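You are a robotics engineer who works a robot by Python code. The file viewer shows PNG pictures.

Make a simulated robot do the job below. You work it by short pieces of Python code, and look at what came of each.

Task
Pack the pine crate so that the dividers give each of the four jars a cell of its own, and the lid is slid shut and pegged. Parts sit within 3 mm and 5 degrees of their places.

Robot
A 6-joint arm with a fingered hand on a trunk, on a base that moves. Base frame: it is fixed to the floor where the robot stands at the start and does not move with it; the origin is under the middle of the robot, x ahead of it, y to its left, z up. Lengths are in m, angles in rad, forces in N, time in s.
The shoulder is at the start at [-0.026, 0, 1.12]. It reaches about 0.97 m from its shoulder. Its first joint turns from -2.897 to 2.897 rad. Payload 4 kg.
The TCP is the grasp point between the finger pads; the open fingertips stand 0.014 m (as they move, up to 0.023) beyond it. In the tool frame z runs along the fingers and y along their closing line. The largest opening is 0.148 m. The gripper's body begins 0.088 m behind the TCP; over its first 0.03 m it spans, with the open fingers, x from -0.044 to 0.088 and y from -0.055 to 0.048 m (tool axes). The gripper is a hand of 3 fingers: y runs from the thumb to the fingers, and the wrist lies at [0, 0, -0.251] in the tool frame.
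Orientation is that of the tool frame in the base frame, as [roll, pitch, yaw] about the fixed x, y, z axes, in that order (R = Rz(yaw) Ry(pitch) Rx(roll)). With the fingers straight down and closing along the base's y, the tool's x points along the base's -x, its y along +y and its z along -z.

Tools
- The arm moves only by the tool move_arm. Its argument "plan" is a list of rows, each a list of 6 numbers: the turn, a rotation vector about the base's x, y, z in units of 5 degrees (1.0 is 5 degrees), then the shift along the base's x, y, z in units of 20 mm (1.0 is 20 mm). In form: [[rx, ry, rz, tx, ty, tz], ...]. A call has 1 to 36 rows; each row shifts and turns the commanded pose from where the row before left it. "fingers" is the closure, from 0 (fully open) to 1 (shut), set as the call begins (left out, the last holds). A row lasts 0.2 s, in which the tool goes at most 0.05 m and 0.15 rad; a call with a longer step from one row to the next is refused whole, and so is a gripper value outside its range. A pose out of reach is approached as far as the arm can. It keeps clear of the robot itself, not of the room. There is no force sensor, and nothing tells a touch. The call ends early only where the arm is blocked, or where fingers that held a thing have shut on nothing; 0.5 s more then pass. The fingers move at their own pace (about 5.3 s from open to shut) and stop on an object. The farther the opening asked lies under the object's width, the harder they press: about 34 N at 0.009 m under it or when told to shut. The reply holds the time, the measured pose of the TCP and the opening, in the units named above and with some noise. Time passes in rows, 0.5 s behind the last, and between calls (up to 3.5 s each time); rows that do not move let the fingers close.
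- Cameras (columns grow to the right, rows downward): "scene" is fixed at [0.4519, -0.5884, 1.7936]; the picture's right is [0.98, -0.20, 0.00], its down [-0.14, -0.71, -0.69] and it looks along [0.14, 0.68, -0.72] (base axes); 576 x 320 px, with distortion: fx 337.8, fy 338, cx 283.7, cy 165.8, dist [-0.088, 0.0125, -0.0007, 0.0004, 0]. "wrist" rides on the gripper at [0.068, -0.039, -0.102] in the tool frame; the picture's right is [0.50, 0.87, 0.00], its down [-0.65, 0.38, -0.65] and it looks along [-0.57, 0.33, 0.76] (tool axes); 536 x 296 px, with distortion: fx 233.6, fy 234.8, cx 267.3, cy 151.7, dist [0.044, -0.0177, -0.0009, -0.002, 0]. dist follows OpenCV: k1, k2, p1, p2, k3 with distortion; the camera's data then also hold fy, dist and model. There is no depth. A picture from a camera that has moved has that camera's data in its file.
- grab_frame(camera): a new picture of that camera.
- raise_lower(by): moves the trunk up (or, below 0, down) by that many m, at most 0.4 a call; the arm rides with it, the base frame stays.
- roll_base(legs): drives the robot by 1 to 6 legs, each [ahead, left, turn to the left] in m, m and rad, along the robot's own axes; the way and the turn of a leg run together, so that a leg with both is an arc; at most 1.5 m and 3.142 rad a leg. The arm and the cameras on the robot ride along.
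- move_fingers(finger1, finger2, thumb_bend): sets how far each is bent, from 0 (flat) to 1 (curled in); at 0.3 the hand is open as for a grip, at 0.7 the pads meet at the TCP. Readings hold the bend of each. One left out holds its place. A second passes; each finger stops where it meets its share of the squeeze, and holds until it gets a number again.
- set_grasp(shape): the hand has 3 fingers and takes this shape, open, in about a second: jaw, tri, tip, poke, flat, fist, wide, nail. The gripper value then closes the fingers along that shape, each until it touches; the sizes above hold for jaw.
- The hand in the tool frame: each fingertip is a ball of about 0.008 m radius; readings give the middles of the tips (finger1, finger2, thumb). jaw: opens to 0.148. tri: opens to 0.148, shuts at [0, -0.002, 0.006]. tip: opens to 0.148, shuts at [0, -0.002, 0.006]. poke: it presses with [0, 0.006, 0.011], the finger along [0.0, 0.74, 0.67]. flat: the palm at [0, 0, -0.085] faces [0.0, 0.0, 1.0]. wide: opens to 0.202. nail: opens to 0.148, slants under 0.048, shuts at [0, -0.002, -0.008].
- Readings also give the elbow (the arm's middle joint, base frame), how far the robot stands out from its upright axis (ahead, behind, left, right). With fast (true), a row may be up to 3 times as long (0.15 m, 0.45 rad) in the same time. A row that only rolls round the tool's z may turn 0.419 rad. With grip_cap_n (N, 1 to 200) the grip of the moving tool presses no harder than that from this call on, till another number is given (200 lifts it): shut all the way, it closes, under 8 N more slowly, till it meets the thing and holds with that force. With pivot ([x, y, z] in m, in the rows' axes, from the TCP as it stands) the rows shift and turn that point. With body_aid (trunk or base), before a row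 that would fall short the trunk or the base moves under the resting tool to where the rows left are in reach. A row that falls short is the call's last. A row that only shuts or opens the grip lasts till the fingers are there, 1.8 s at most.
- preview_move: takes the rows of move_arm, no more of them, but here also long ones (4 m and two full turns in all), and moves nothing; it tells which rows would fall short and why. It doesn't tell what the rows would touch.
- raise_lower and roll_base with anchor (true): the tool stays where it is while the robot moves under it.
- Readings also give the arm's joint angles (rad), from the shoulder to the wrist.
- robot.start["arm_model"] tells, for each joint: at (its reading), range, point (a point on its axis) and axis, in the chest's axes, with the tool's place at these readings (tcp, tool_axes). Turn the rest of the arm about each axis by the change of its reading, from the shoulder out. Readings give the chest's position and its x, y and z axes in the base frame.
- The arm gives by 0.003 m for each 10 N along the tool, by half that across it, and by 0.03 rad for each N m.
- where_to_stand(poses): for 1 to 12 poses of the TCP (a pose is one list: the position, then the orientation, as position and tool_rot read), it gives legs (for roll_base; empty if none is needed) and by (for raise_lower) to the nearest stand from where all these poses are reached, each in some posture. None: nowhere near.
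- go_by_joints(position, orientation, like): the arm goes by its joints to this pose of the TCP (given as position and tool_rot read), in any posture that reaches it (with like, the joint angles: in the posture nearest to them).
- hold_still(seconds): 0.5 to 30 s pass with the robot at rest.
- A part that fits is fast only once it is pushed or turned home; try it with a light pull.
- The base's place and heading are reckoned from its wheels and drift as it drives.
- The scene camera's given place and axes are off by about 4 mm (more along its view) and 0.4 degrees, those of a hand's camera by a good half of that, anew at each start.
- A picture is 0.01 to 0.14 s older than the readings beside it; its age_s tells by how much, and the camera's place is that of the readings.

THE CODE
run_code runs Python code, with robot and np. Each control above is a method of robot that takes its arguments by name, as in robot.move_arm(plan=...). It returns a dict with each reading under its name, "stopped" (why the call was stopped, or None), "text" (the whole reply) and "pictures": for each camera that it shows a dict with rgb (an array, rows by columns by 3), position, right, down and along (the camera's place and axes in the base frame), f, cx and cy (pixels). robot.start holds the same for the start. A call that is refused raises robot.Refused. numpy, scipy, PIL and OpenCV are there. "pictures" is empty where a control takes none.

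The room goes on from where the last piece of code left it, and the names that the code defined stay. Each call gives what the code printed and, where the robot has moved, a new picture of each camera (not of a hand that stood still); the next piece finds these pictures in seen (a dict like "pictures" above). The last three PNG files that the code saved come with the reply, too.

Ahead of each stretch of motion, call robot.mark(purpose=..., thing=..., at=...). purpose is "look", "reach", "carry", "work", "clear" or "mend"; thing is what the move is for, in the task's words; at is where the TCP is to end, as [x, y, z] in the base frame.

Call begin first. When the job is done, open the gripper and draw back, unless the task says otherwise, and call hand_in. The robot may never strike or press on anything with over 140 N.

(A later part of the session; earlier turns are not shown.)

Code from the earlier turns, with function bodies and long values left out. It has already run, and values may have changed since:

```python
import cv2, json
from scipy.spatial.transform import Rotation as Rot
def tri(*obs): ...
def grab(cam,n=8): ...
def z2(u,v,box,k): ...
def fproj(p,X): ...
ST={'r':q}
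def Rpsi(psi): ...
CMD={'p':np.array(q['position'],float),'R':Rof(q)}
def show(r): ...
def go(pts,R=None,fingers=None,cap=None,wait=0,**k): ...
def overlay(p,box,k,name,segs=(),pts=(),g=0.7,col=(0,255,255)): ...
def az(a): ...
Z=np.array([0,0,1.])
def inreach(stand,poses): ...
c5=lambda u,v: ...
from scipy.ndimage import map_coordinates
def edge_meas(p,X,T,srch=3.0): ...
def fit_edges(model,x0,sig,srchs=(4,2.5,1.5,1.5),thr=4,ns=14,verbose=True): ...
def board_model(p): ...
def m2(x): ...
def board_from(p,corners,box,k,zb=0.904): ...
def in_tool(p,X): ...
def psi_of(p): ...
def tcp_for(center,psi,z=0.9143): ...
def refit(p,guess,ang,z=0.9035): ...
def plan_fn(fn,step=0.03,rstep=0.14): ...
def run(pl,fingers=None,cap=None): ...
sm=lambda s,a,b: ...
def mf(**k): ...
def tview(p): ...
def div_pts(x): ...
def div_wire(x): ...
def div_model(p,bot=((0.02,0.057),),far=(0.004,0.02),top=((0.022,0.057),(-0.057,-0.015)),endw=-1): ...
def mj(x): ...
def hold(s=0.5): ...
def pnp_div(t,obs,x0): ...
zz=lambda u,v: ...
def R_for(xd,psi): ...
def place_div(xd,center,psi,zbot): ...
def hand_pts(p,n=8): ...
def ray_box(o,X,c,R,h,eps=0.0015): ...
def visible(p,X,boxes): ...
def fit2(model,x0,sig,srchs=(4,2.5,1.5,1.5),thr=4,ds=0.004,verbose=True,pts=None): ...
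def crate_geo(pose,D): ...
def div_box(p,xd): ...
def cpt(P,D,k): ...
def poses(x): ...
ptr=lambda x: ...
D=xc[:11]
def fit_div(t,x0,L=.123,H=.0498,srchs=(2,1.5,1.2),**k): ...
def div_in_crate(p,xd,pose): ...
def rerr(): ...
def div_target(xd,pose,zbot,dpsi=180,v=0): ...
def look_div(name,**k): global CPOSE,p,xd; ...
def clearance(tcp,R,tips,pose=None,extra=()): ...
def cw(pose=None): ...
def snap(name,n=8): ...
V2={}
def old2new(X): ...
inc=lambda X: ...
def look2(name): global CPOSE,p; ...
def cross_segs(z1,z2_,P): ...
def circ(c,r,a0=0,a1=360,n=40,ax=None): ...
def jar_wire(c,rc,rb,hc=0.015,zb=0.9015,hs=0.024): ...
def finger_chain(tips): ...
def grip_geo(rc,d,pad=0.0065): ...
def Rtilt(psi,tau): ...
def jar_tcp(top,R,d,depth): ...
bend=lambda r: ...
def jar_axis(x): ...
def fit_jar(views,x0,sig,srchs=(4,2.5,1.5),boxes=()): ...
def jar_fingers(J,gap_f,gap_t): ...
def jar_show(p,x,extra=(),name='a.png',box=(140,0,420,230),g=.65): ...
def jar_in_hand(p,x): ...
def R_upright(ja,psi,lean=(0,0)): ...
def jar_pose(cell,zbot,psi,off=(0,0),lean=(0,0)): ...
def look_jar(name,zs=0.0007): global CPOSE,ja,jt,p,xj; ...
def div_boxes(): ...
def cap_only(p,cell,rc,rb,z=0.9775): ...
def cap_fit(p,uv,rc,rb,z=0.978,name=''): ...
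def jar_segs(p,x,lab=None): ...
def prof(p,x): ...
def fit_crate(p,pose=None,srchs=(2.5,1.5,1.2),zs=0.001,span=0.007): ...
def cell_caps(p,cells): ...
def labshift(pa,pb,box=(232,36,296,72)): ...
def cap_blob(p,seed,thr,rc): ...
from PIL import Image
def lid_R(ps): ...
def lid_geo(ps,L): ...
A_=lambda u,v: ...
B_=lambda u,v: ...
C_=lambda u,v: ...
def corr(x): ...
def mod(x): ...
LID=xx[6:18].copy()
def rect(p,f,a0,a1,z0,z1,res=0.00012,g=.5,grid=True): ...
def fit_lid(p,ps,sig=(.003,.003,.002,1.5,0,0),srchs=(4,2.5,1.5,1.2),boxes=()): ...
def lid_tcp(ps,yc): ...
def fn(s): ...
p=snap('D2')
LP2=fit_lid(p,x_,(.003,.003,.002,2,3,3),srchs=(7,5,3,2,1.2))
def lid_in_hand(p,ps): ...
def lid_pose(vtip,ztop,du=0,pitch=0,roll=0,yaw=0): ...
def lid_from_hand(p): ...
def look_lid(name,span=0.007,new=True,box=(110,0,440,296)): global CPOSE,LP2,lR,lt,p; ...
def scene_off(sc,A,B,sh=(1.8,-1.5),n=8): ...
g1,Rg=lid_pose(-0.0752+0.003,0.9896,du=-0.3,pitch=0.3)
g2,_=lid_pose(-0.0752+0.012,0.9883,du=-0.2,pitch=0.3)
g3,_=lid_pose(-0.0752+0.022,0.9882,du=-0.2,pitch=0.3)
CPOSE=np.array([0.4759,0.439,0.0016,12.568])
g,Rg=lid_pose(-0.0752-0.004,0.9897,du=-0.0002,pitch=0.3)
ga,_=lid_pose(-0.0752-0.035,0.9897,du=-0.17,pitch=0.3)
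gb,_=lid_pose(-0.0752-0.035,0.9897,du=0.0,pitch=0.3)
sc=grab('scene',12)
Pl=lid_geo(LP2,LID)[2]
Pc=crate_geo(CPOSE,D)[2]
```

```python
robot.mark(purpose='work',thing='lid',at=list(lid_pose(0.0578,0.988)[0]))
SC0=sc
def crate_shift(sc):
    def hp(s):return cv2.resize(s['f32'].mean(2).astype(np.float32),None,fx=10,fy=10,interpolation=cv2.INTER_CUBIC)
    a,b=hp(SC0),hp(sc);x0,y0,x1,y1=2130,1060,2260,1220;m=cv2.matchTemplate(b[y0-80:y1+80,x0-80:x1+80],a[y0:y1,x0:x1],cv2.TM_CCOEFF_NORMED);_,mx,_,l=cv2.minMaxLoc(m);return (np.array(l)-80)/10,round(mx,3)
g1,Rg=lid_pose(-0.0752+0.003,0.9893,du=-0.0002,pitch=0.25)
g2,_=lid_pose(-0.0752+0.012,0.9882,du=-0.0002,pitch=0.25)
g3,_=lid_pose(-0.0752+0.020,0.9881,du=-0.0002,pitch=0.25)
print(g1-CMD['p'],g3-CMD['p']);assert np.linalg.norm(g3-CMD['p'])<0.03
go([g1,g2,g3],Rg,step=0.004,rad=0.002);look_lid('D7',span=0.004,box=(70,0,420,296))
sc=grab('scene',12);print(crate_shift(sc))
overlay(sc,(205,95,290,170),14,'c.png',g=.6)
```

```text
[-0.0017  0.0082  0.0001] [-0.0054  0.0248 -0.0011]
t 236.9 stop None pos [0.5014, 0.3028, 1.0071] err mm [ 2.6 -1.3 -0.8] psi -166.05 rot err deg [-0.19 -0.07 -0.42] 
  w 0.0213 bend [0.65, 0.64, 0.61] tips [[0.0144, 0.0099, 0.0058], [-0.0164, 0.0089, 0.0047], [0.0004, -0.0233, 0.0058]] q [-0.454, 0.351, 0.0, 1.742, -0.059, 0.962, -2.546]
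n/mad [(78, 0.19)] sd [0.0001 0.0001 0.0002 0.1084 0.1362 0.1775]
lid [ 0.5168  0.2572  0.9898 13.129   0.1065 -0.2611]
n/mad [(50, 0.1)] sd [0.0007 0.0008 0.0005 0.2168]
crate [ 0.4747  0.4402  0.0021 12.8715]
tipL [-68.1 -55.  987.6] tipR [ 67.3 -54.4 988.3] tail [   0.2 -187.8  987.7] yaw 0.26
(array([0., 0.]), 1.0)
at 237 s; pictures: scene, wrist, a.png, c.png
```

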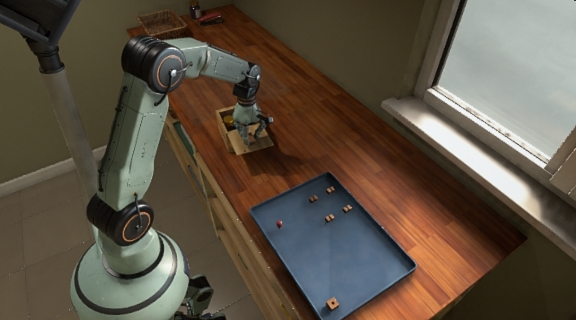

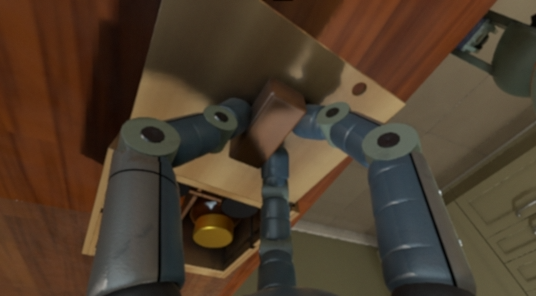

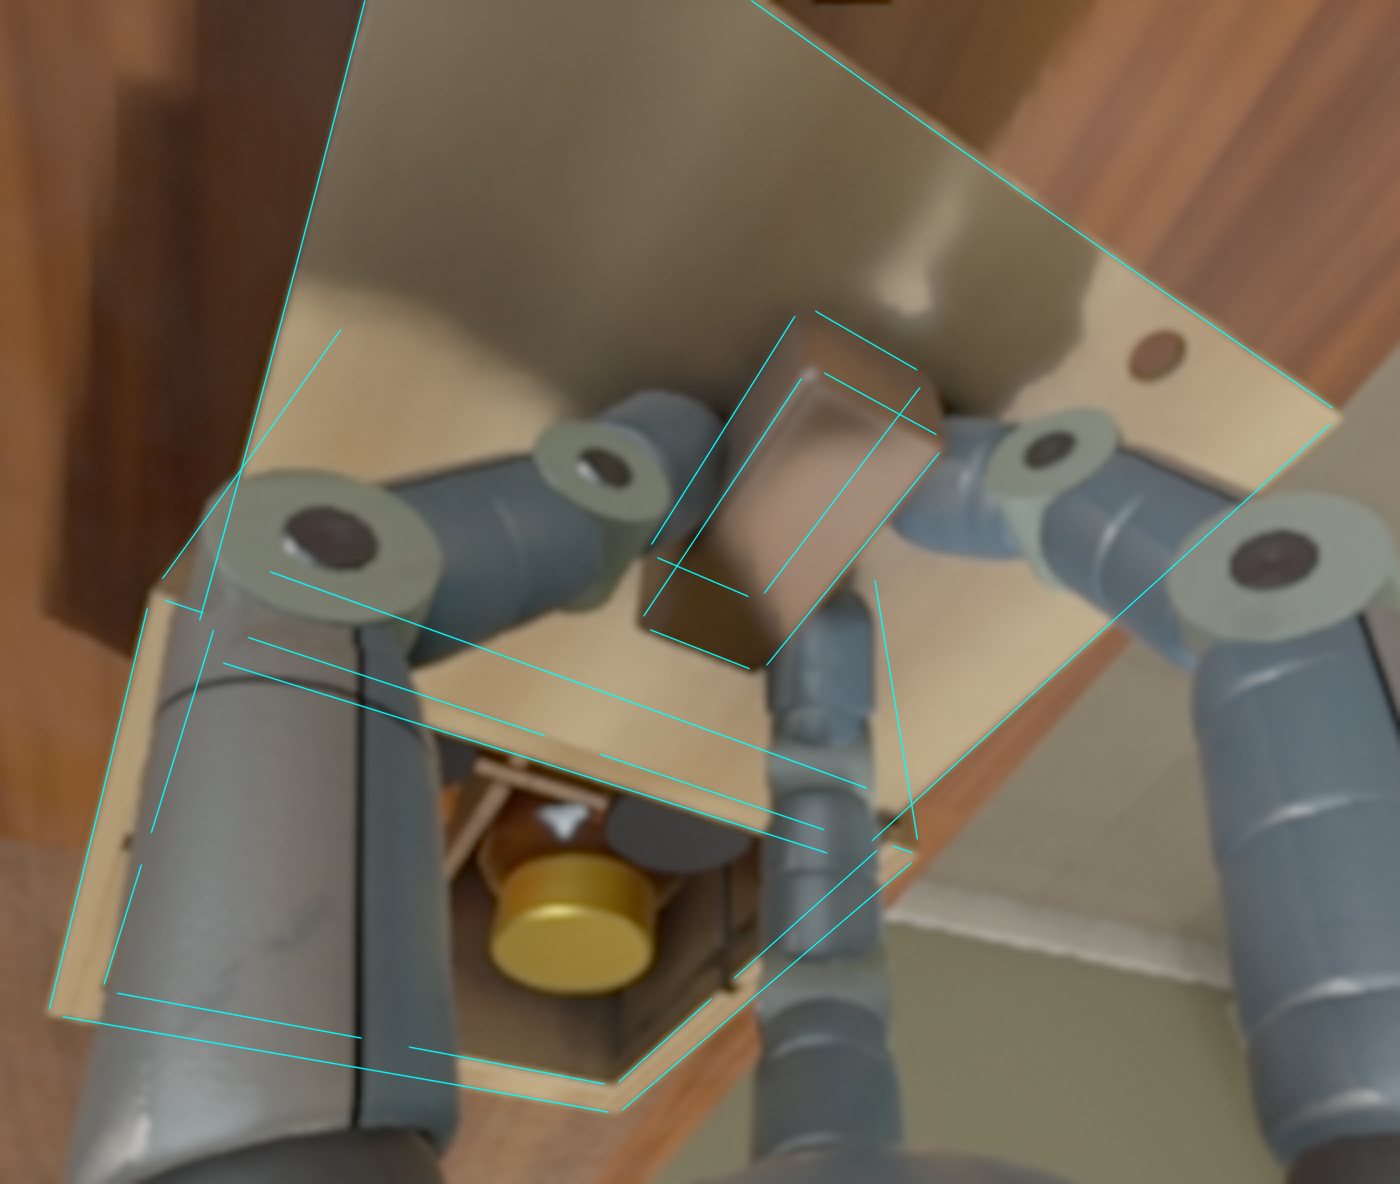

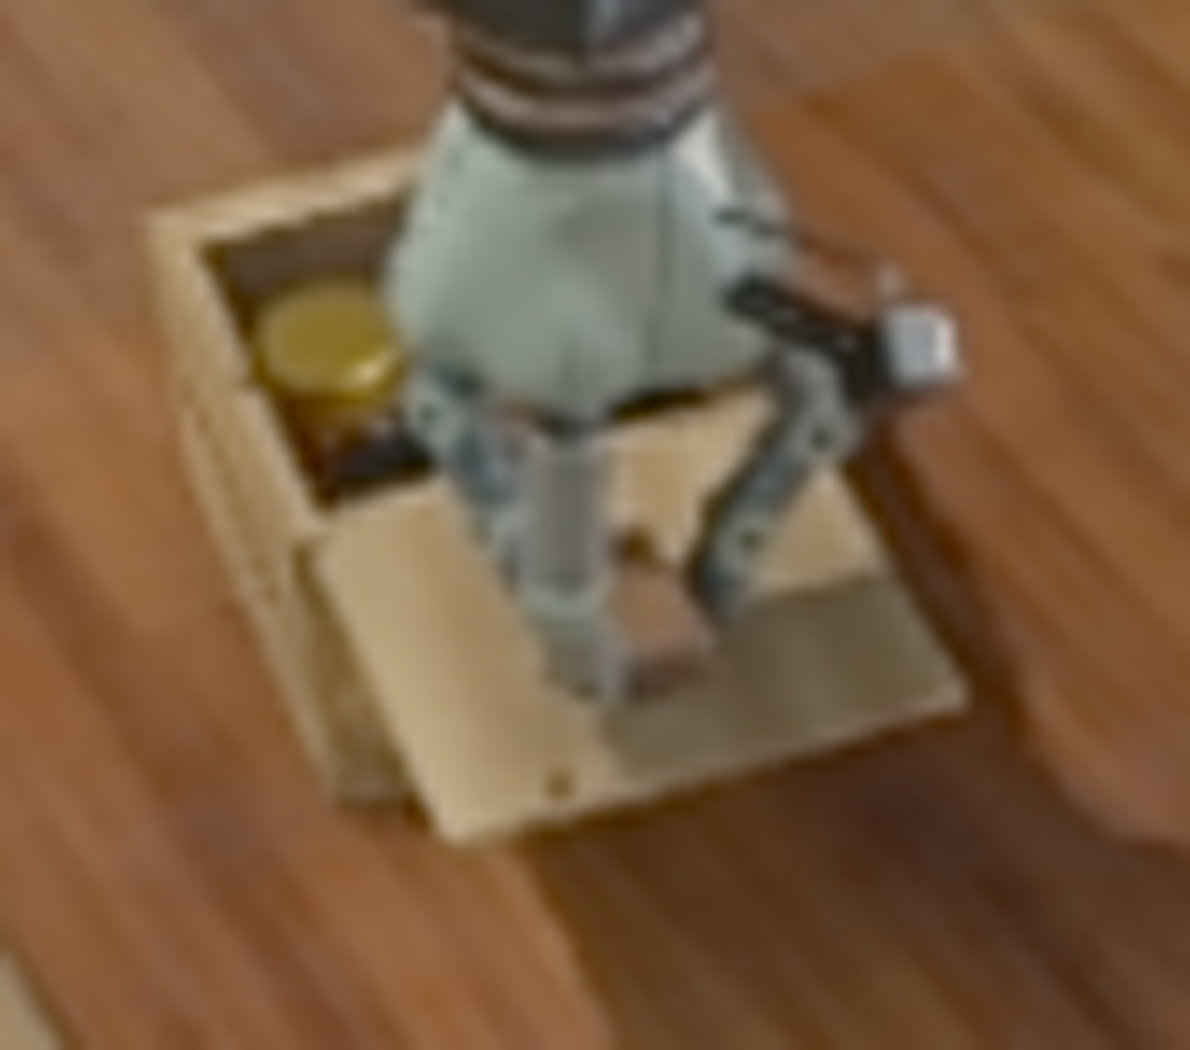

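```python
vv=az(102.6)
go([CMD['p']+vv*0.06],step=0.007)
sc=grab('scene',8);sh=crate_shift(sc);print(sh)
if np.abs(sh[0]).max()<0.3:
    go([CMD['p']+vv*0.035],step=0.007)
look_lid('D8',span=0.006,box=(70,0,420,296))
sc=grab('scene',12);print(crate_shift(sc))
overlay(sc,(205,95,290,170),14,'c.png',g=.6)
```

```text
t 239.4 stop None pos [0.4877, 0.3605, 1.0059] err mm [ 2.  -2.2 -2. ] psi -166.00 rot err deg [-0.18  0.11 -0.37] 
  w 0.0219 bend [0.65, 0.64, 0.61] tips [[0.0144, 0.0099, 0.0058], [-0.0164, 0.0089, 0.0047], [-0.0001, -0.0238, 0.0057]] q [-0.552, 0.44, 0.0, 1.604, -0.068, 1.018, -2.447]
(array([0., 0.]), 0.997)
t 241.1 stop None pos [0.4814, 0.3954, 1.0073] err mm [ 3.4 -1.4 -0.6] psi -166.00 rot err deg [-0.18  0.11 -0.37] 
  w 0.022 bend [0.65, 0.65, 0.61] tips [[0.015, 0.0099, 0.0055], [-0.0164, 0.0089, 0.0047], [-0.0001, -0.0238, 0.0057]] q [-0.599, 0.497, 0.0, 1.506, -0.07, 1.061, -2.4]
n/mad [(63, 0.23)] sd [0.0002 0.0001 0.0004 0.1199 0.1702 0.2756]
lid [ 0.4968  0.3491  0.9912 12.4667  0.3414 -0.8604]
n/mad [(81, 0.1)] sd [0.0001 0.0002 0.0001 0.1137]
crate [ 0.4752  0.4401  0.0025 12.8844]
tipL [-65.9  40.  988.5] tipR [ 69.5  39.  990.6] tail [  0.8 -93.6 988.7] yaw -0.42
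(array([-0.1, -0.2]), 0.72)
at 241 s; pictures: scene, wrist, a.png, c.png
```

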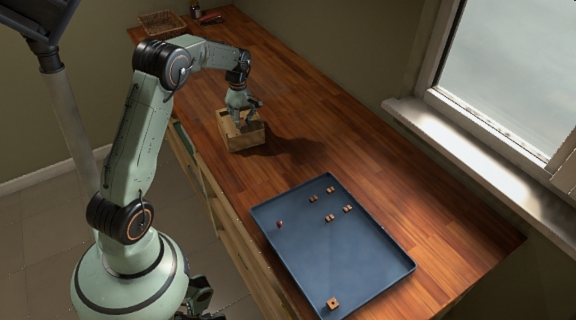

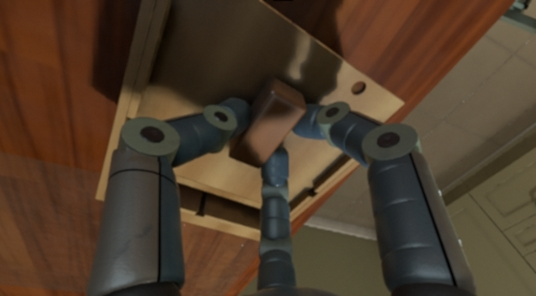

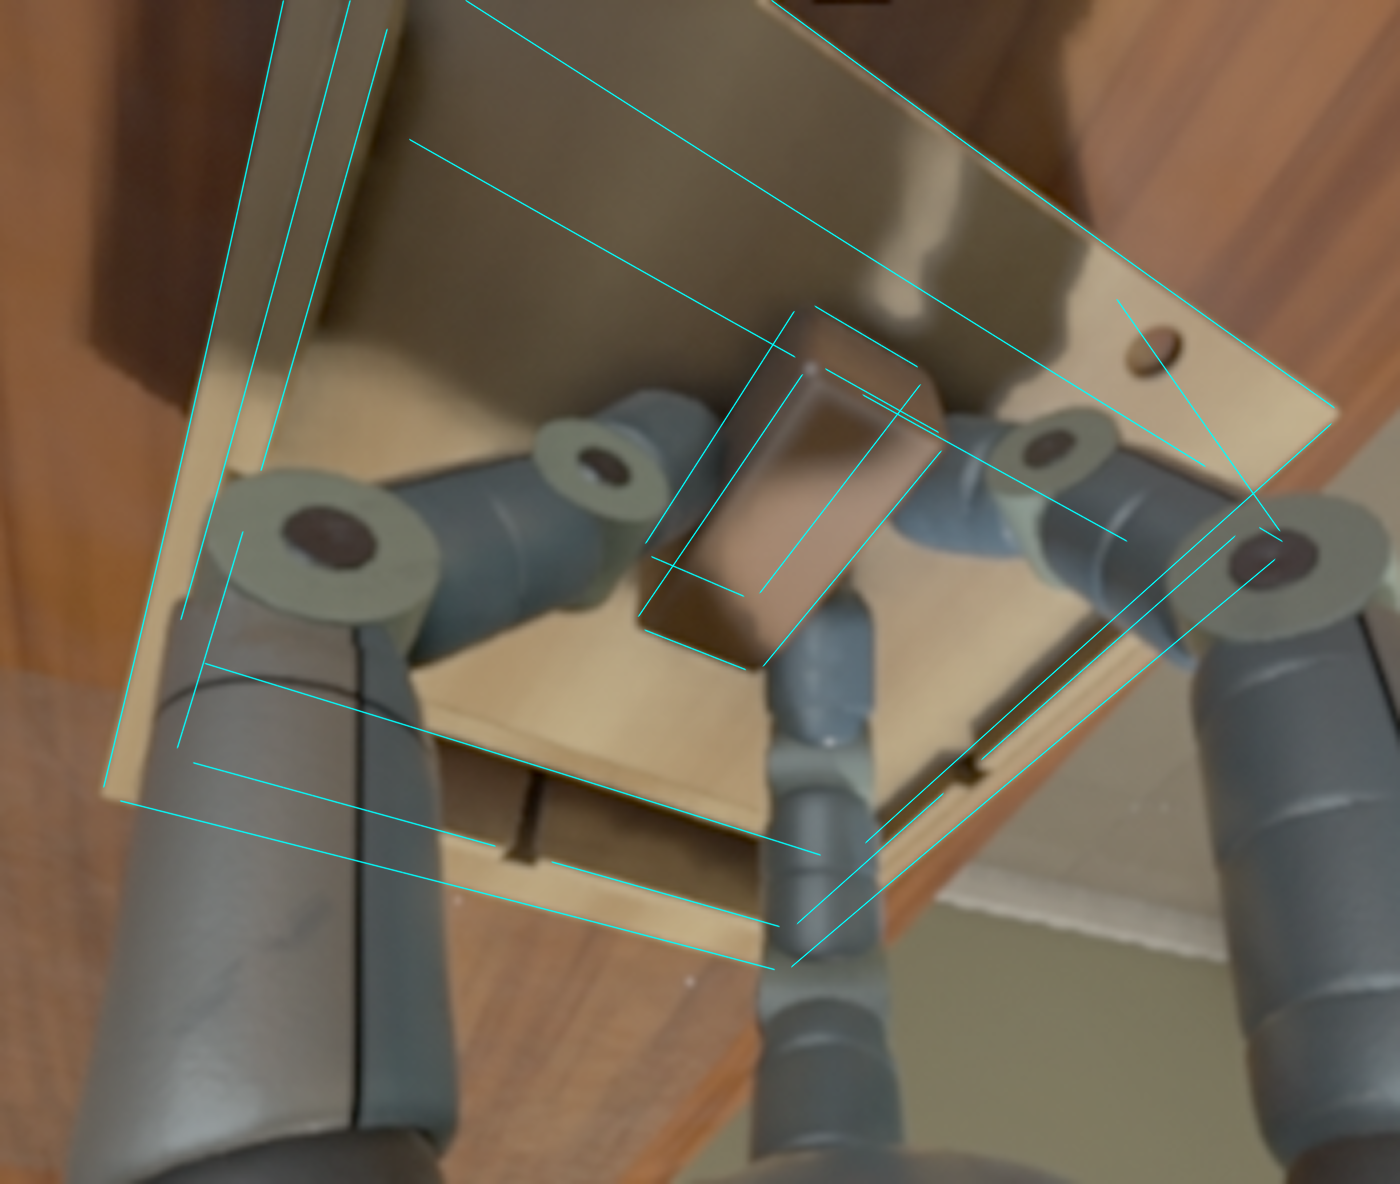

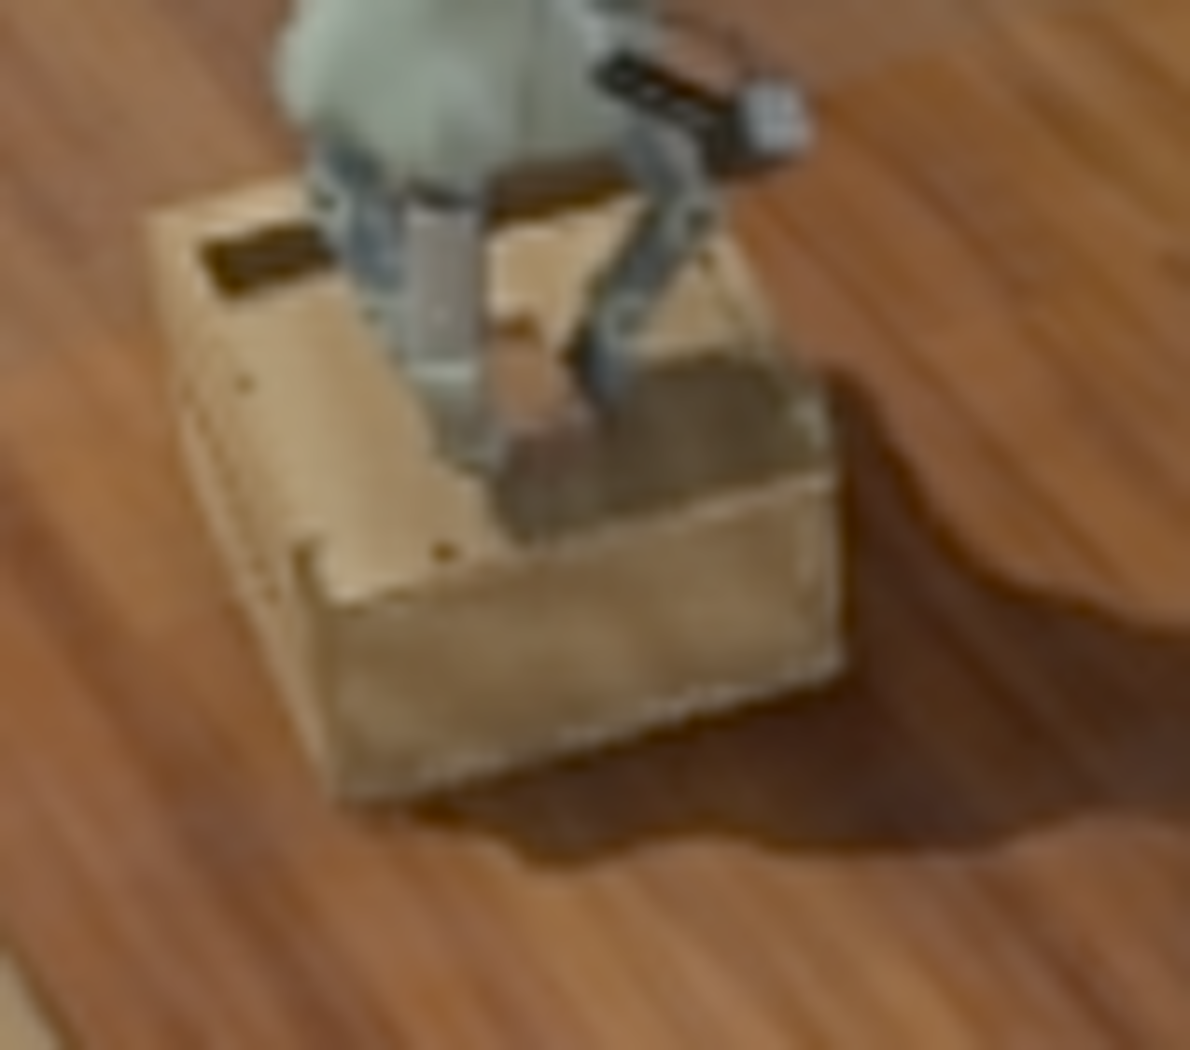

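```python
vv=az(102.9)
go([CMD['p']+vv*0.0203],step=0.004)
look_lid('D9',span=0.004,box=(70,0,420,296))
overlay(p,(300,50,420,130),10,'b.png',g=.6)
overlay(p,(70,0,420,296),4,'c.png',g=.6)
```

```text
t 243.1 stop None pos [0.4764, 0.415, 1.006] err mm [ 2.9 -1.6 -1.9] psi -166.11 rot err deg [-0.18  0.11 -0.48] 
  w 0.0216 bend [0.65, 0.65, 0.61] tips [[0.015, 0.0099, 0.0055], [-0.0153, 0.0089, 0.0064], [-0.0001, -0.0238, 0.0057]] q [-0.627, 0.532, 0.0, 1.447, -0.072, 1.086, -2.372]
n/mad [(63, 0.26)] sd [0.0001 0.0001 0.0004 0.1666 0.2447 0.214 ]
lid [ 0.4925  0.3681  0.9934 11.712  -1.2383 -4.5078]
n/mad [(100, 0.11)] sd [0.0001 0.0001 0.0001 0.0904]
crate [ 0.4756  0.4421  0.0024 13.1133]
tipL [-64.4  58.7 982.9] tipR [ 70.6  55.5 993.5] tail [ -0.3 -75.9 991.1] yaw -1.4
at 243 s; pictures: scene, wrist, a.png, b.png, c.png
```

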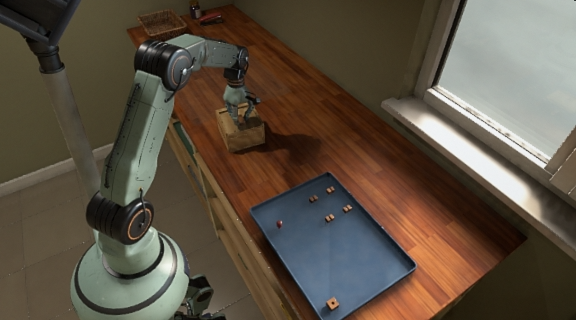

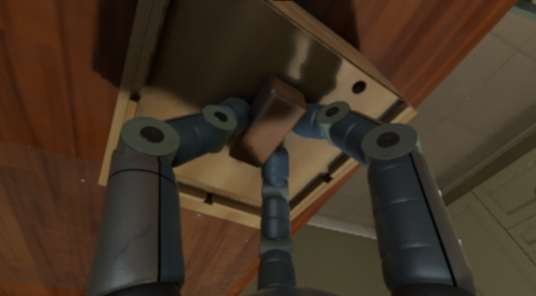

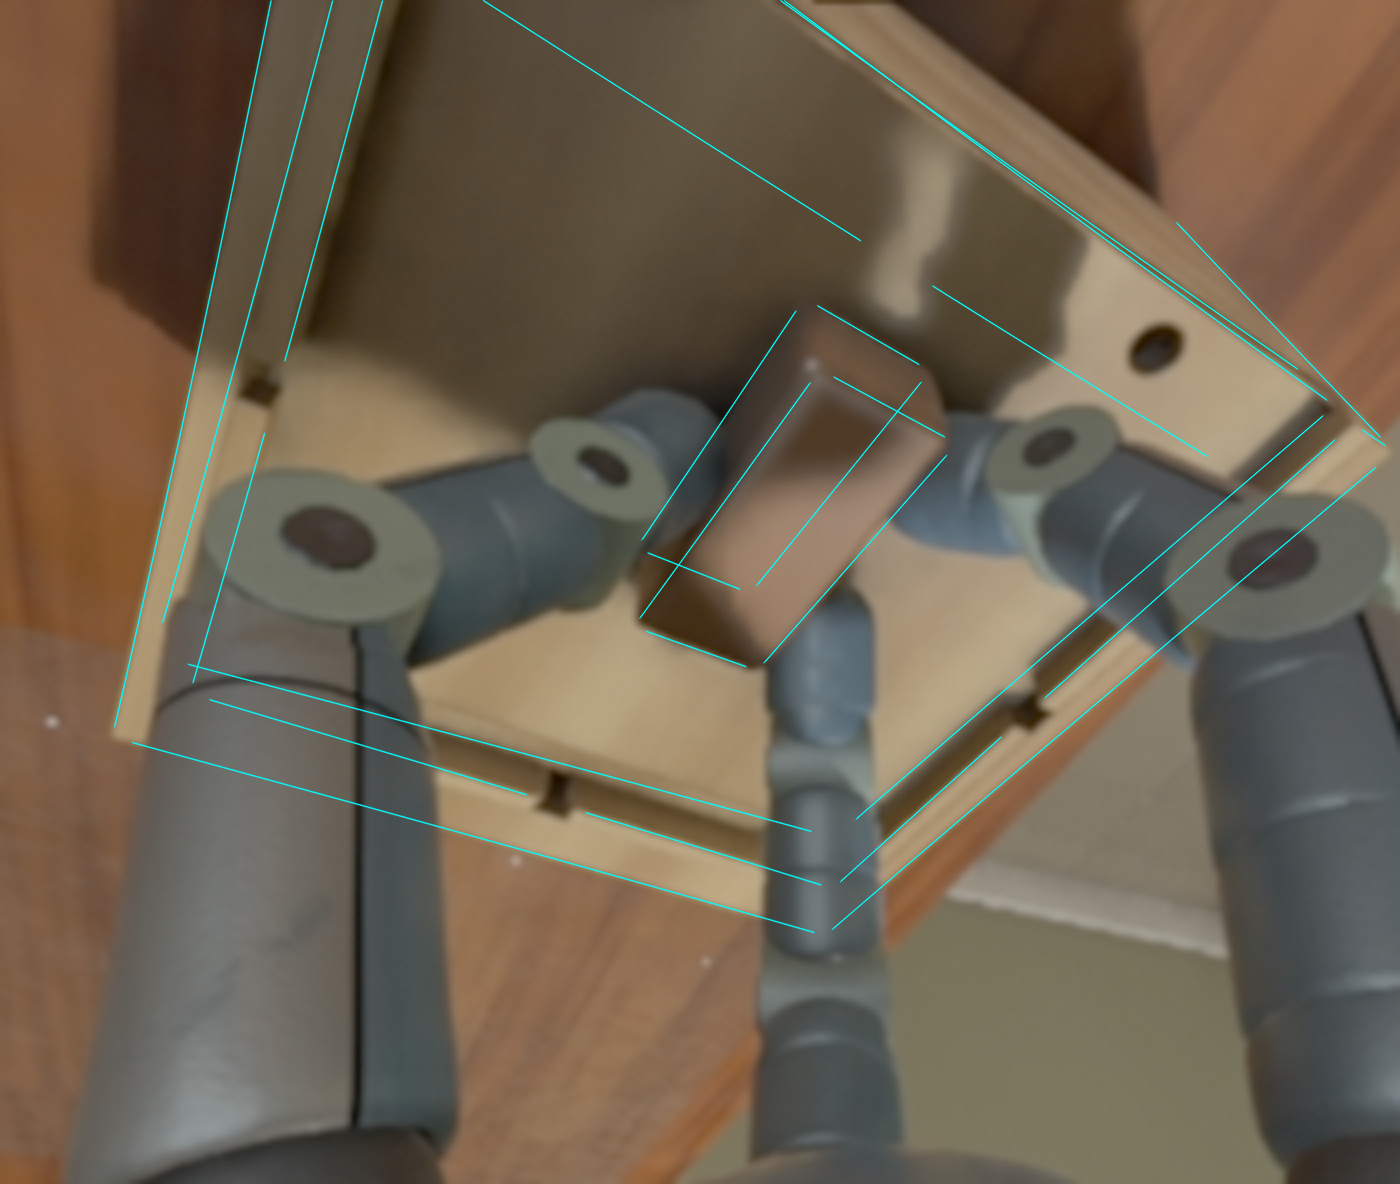

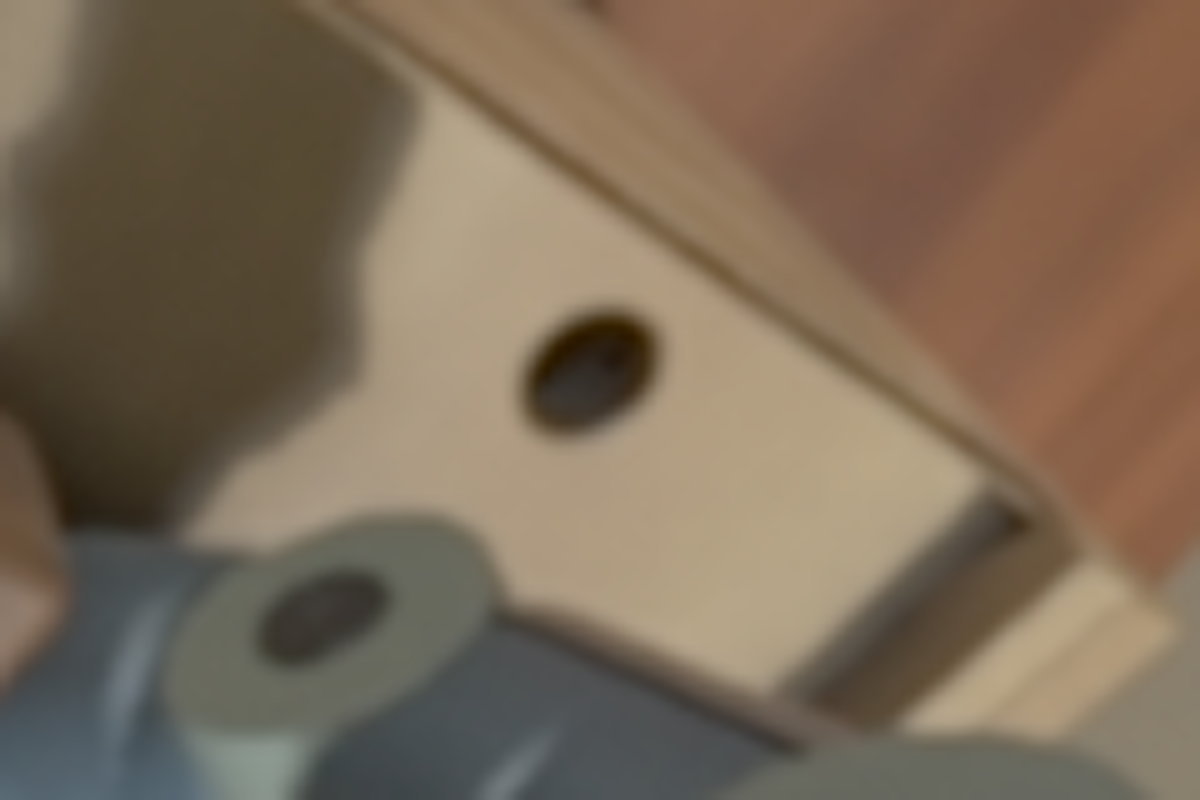

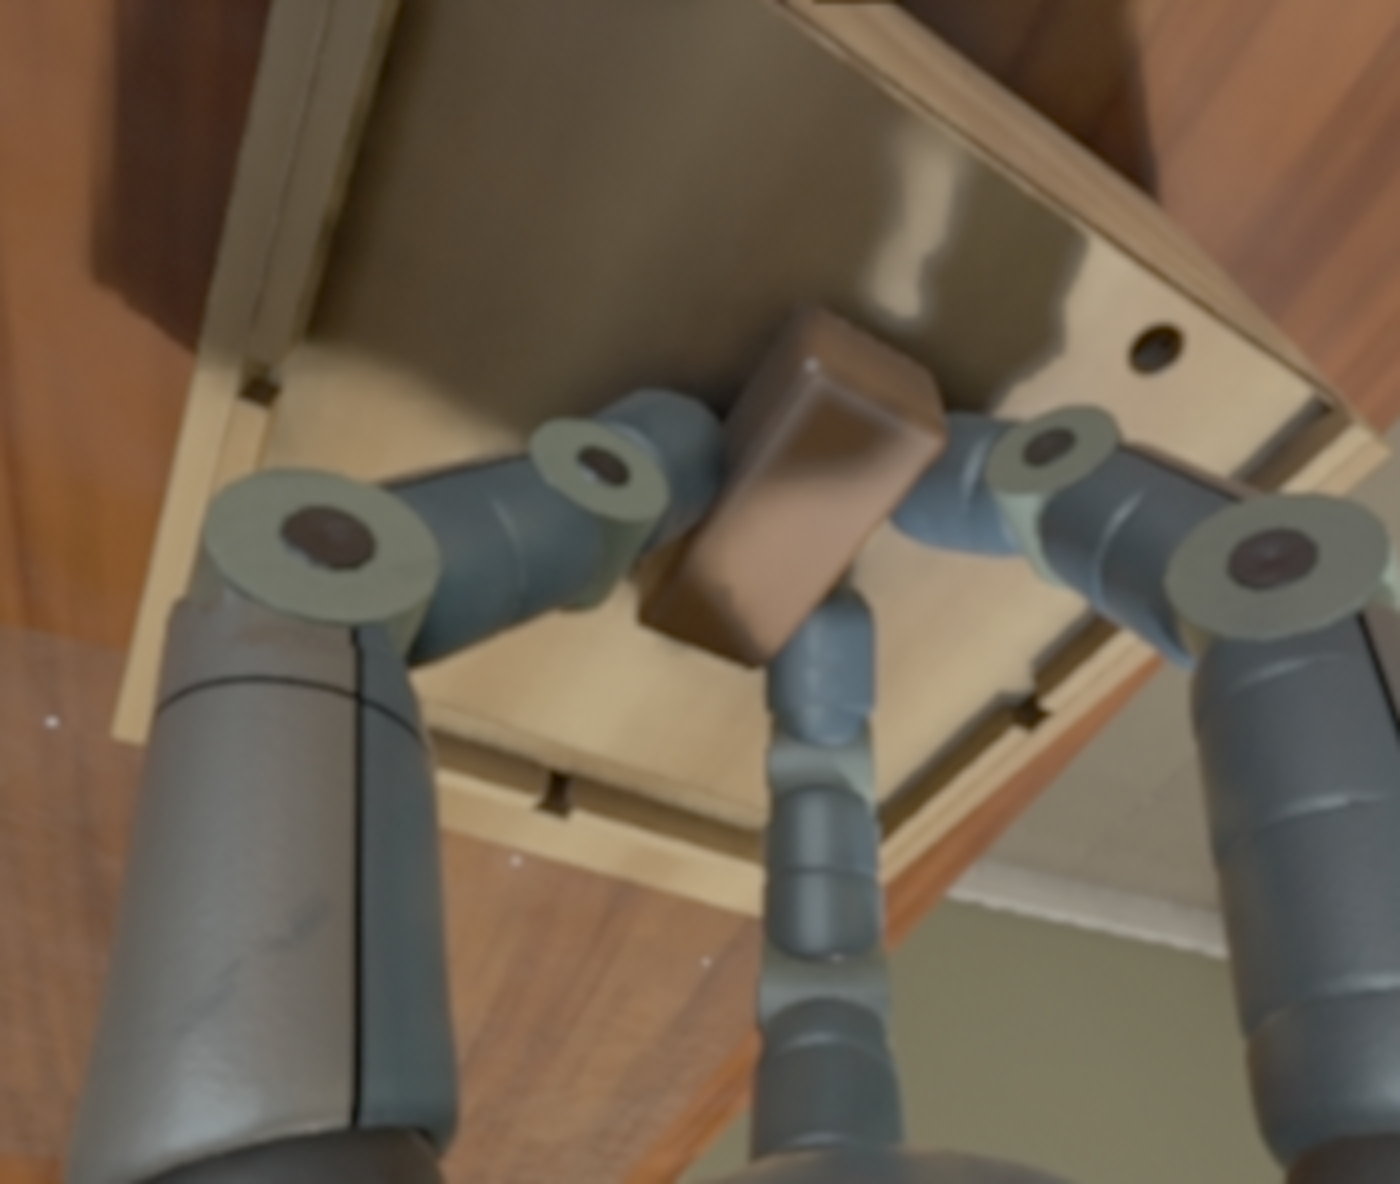

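```python
ims=[]
for n in('B0','B1','D0','D1','D2','k1'):
    uv=fproj(V2[n],np.array([0.5524,-0.0161,0.92])).round().astype(int);y0=max(0,uv[1]-30)
    ims.append(overlay(V2[n],(uv[0]-30,y0,uv[0]+30,y0+60),8,None,g=.6));print(n,uv[0]-30,y0)
Image.fromarray(np.vstack([np.hstack(ims[:3]),np.hstack(ims[3:])])).save('a.png')
```

```text
B0 186 187
B1 176 208
D0 381 96
D1 409 129
D2 376 89
k1 164 0
at 243 s; pictures: a.png
```

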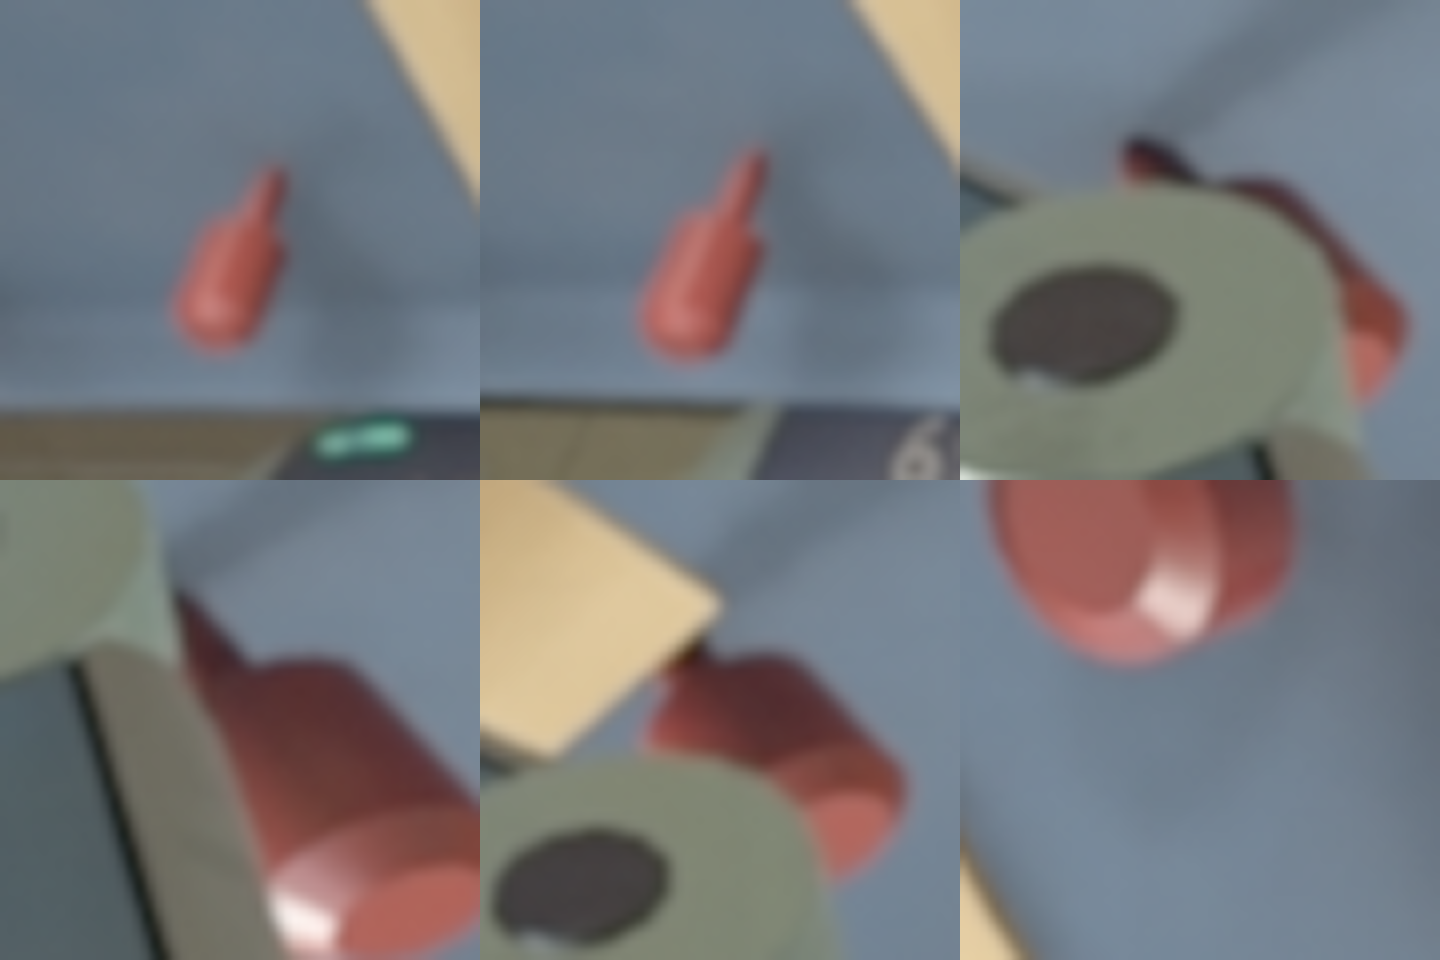

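```python
def peg_segs(p,x):
    "x: top centre, tilts, rh, rt, hc (chamfer), hh (head), H (all), rs, rtip"
    c=x[:3];Rj=Rot.from_rotvec(np.radians([x[3],x[4],0])).as_matrix();rh,rt,hc,hh,H,rs,rp=x[5:12];o=Rj.T@(p['position']-c);a=np.degrees(np.arctan2(o[1],o[0]));dh=np.hypot(o[0],o[1]);S=[]
    W=lambda r,t,h:c+Rj@(az(t)*r-Z*h)
    def arc(r,h,ts):
        for t in ts: m=W(r,a+t,h);tg=Rj@az(a+t+90)*0.0003;S.append((m-tg,m+tg))
    arc(rt,0,range(-90,91,30));arc(rh,hh,(-75,-60,-45,45,60,75));arc(rh,hc,(-125,-110,-95,95,110,125));arc(rp,H,(-30,0,30))
    if np.arctan2(o[2],dh)>np.radians(47):arc(rh,hc,(150,165,180,195,210))
    else:arc(rt,0,(150,165,180,195,210))
    for s in(-1,1):
        t=np.degrees(np.arccos(min(.99,rh/dh)));S.append((W(rh,a+s*t,hc+.001),W(rh,a+s*t,hh-.001)));S.append((W(rs,a+s*88,H-.007),W(rs,a+s*88,H-.003)))
    return S
o1=lambda n,x0,y0,u,v:(V2[n],z2(u,v,(x0,y0,x0+60,y0+60),8))
print(tri(o1('B0',186,187,277,168),o1('B1',176,208,281,150),o1('D0',381,96,180,152)))
print(tri(o1('B0',186,187,213,335),o1('B1',176,208,203,342),o1('D1',409,129,415,432),o1('D2',376,89,360,355),o1('k1',164,0,142,50)))
vs=[V2[n] for n in('B0','B1','B2','D0','D1','D2','k1','k0')]
def mod(x):
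    out=[]
    for i,v in enumerate(vs):
        y=x[:12].copy();y[:3]+=x[12+3*i:15+3*i];out.append((v,peg_segs(v,y),[]))
    return out
xx=fit2(mod,np.r_[0.5524,-0.0161,0.9405,0,0,.0085,.0055,.003,.023,.038,.003,.0018,np.zeros(3*len(vs))],np.r_[.002,.002,.003,0,0,.001,.001,.001,.002,.003,.0005,.0003,[.0008]*(3*len(vs))],srchs=(4,3,2,1.5,1.2),thr=2);PG=xx[:12].copy();print(PG)
ims=[];m=mod(xx)
for i in(0,1,3,4,5,6):
    uv=fproj(vs[i],np.array([0.5524,-0.0161,0.925])).round().astype(int);y0=max(0,uv[1]-30)
    ims.append(overlay(vs[i],(uv[0]-30,y0,uv[0]+30,y0+60),8,None,m[i][1],g=.6))
Image.fromarray(np.vstack([np.hstack(ims[:3]),np.hstack(ims[3:])])).save('a.png')
```

```text
(array([ 0.5517, -0.0154,  0.9022]), [1.0, 0.9, 1.8])
(array([ 0.552 , -0.0164,  0.9386]), [1.1, 1.4, 1.4, 1.1, 1.0])
n/mad [(61, 0.11), (57, 0.19), (59, 0.15), (21, 0.07), (28, 0.1), (35, 0.13), (33, 0.18), (24, 0.19)] sd [0.0004 0.0005 0.0007 0.0001 0.0001 0.0002 0.0002 0.0003 0.0002 0.0003
 0.0008 0.0005 0.0007 0.0009]
[ 0.5523 -0.0165  0.9392  0.      0.      0.0076  0.0047  0.003   0.0186
  0.0347  0.0025  0.0018]
at 243 s; pictures: a.png
```

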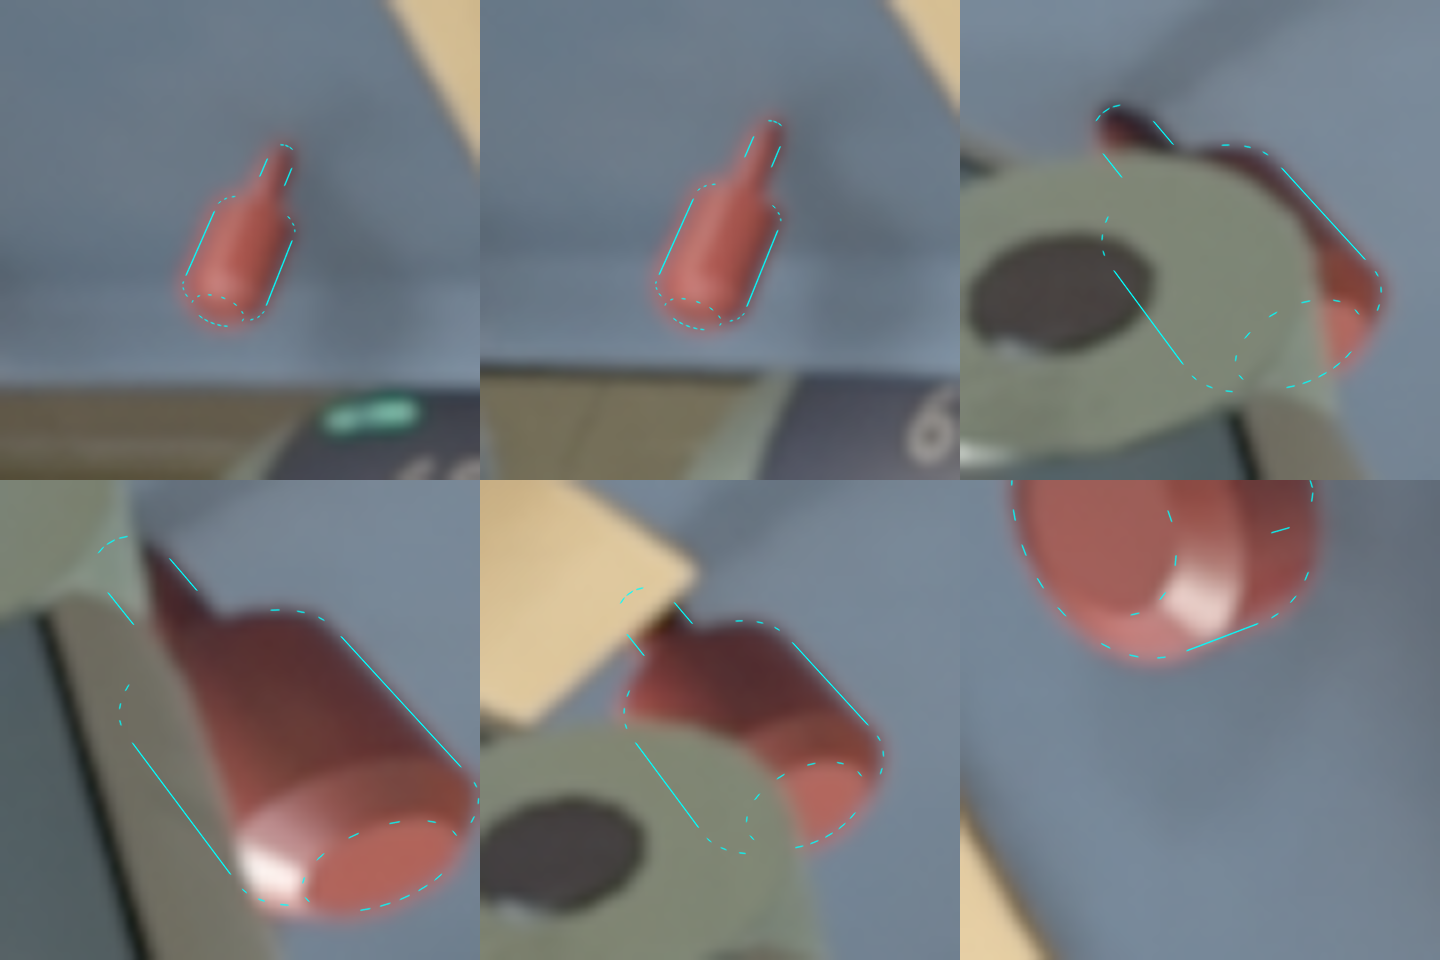

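```python
p0=CMD['p'].copy()
robot.mark(purpose='clear',thing='lid',at=list(p0+Z*0.03))
r=robot.move_arm(plan=[[0]*6],fingers=0.69);ST['r']=r;show(r)
go([p0+Z*0.03],step=0.012)
p=snap('E0')
gp=np.r_[PG[:2],0.9380];RP=Rpsi(150)
robot.mark(purpose='reach',thing='peg',at=list(gp))
p0=CMD['p'].copy()
pts=[p0+(gp-p0)*np.array([.35,.35,0]),gp+(p0-gp)*np.array([.06,.06,0])+Z*0.055,gp+Z*0.03];print(pts)
go(pts,RP,step=0.04)
p=snap('P0')
def fit_peg(p,x,sig=(.003,.003,.001,0,0),srchs=(5,3,2,1.2),free=False):
    x=fit2(lambda x:[(p,peg_segs(p,x),[])],x,list(sig)+([.0005,.0005,.0005,.001,.001,.0005,.0003] if free else [0]*7),srchs=srchs,thr=3);print('peg',x,'in tool',in_tool(p,x[:3]));return x
xp=fit_peg(p,PG);overlay(p,(190,50,350,190),8,'a.png',peg_segs(p,xp))
overlay(V2['E0'],(110,0,420,230),4,'b.png',g=.6)
```

```text
t 244.3 stop None pos [0.4745, 0.4164, 1.0062] err mm [ 1.  -0.2 -1.7] psi -165.88 rot err deg [-0.11 -0.17 -0.25] 
  w 0.0465 bend [0.57, 0.58, 0.57] tips [[0.0272, 0.0166, 0.0058], [-0.0267, 0.0153, 0.0061], [-0.0002, -0.0312, 0.0064]] q [-0.628, 0.532, 0.0, 1.447, -0.072, 1.087, -2.372]
t 245.3 stop None pos [0.4747, 0.4156, 1.0363] err mm [ 1.2 -1.  -1.6] psi -165.88 rot err deg [ 0.01 -0.14 -0.25] 
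  w 0.0465 bend [0.57, 0.58, 0.57] tips [[0.0272, 0.0166, 0.0058], [-0.0267, 0.0153, 0.0061], [-0.0002, -0.0312, 0.0064]] q [-0.634, 0.501, 0.0, 1.414, -0.07, 1.152, -2.372]
[array([0.5011, 0.265 , 1.0379]), array([0.5476, 0.0095, 0.993 ]), array([ 0.5523, -0.0165,  0.968 ])]
t 248.6 stop None pos [0.5538, -0.0184, 0.9658] err mm [ 1.5 -1.9 -2.2] psi 149.62 rot err deg [ 0.33  0.11 -0.38] 
  w 0.0465 bend [0.57, 0.58, 0.57] tips [[0.0272, 0.0166, 0.0058], [-0.0267, 0.0153, 0.0061], [-0.0002, -0.0312, 0.0064]] q [0.291, 0.192, 0.0, 2.142, 0.072, 0.681, -2.604]
n/mad [(61, 0.18)] sd [0.0001 0.0005 0.0008]
peg [ 0.5529 -0.0163  0.9426  0.      0.      0.0076  0.0047  0.003   0.0186
  0.0347  0.0025  0.0018] in tool [-0.0004 -0.0005  0.0254]
at 249 s; pictures: scene, wrist, a.png, b.png
```

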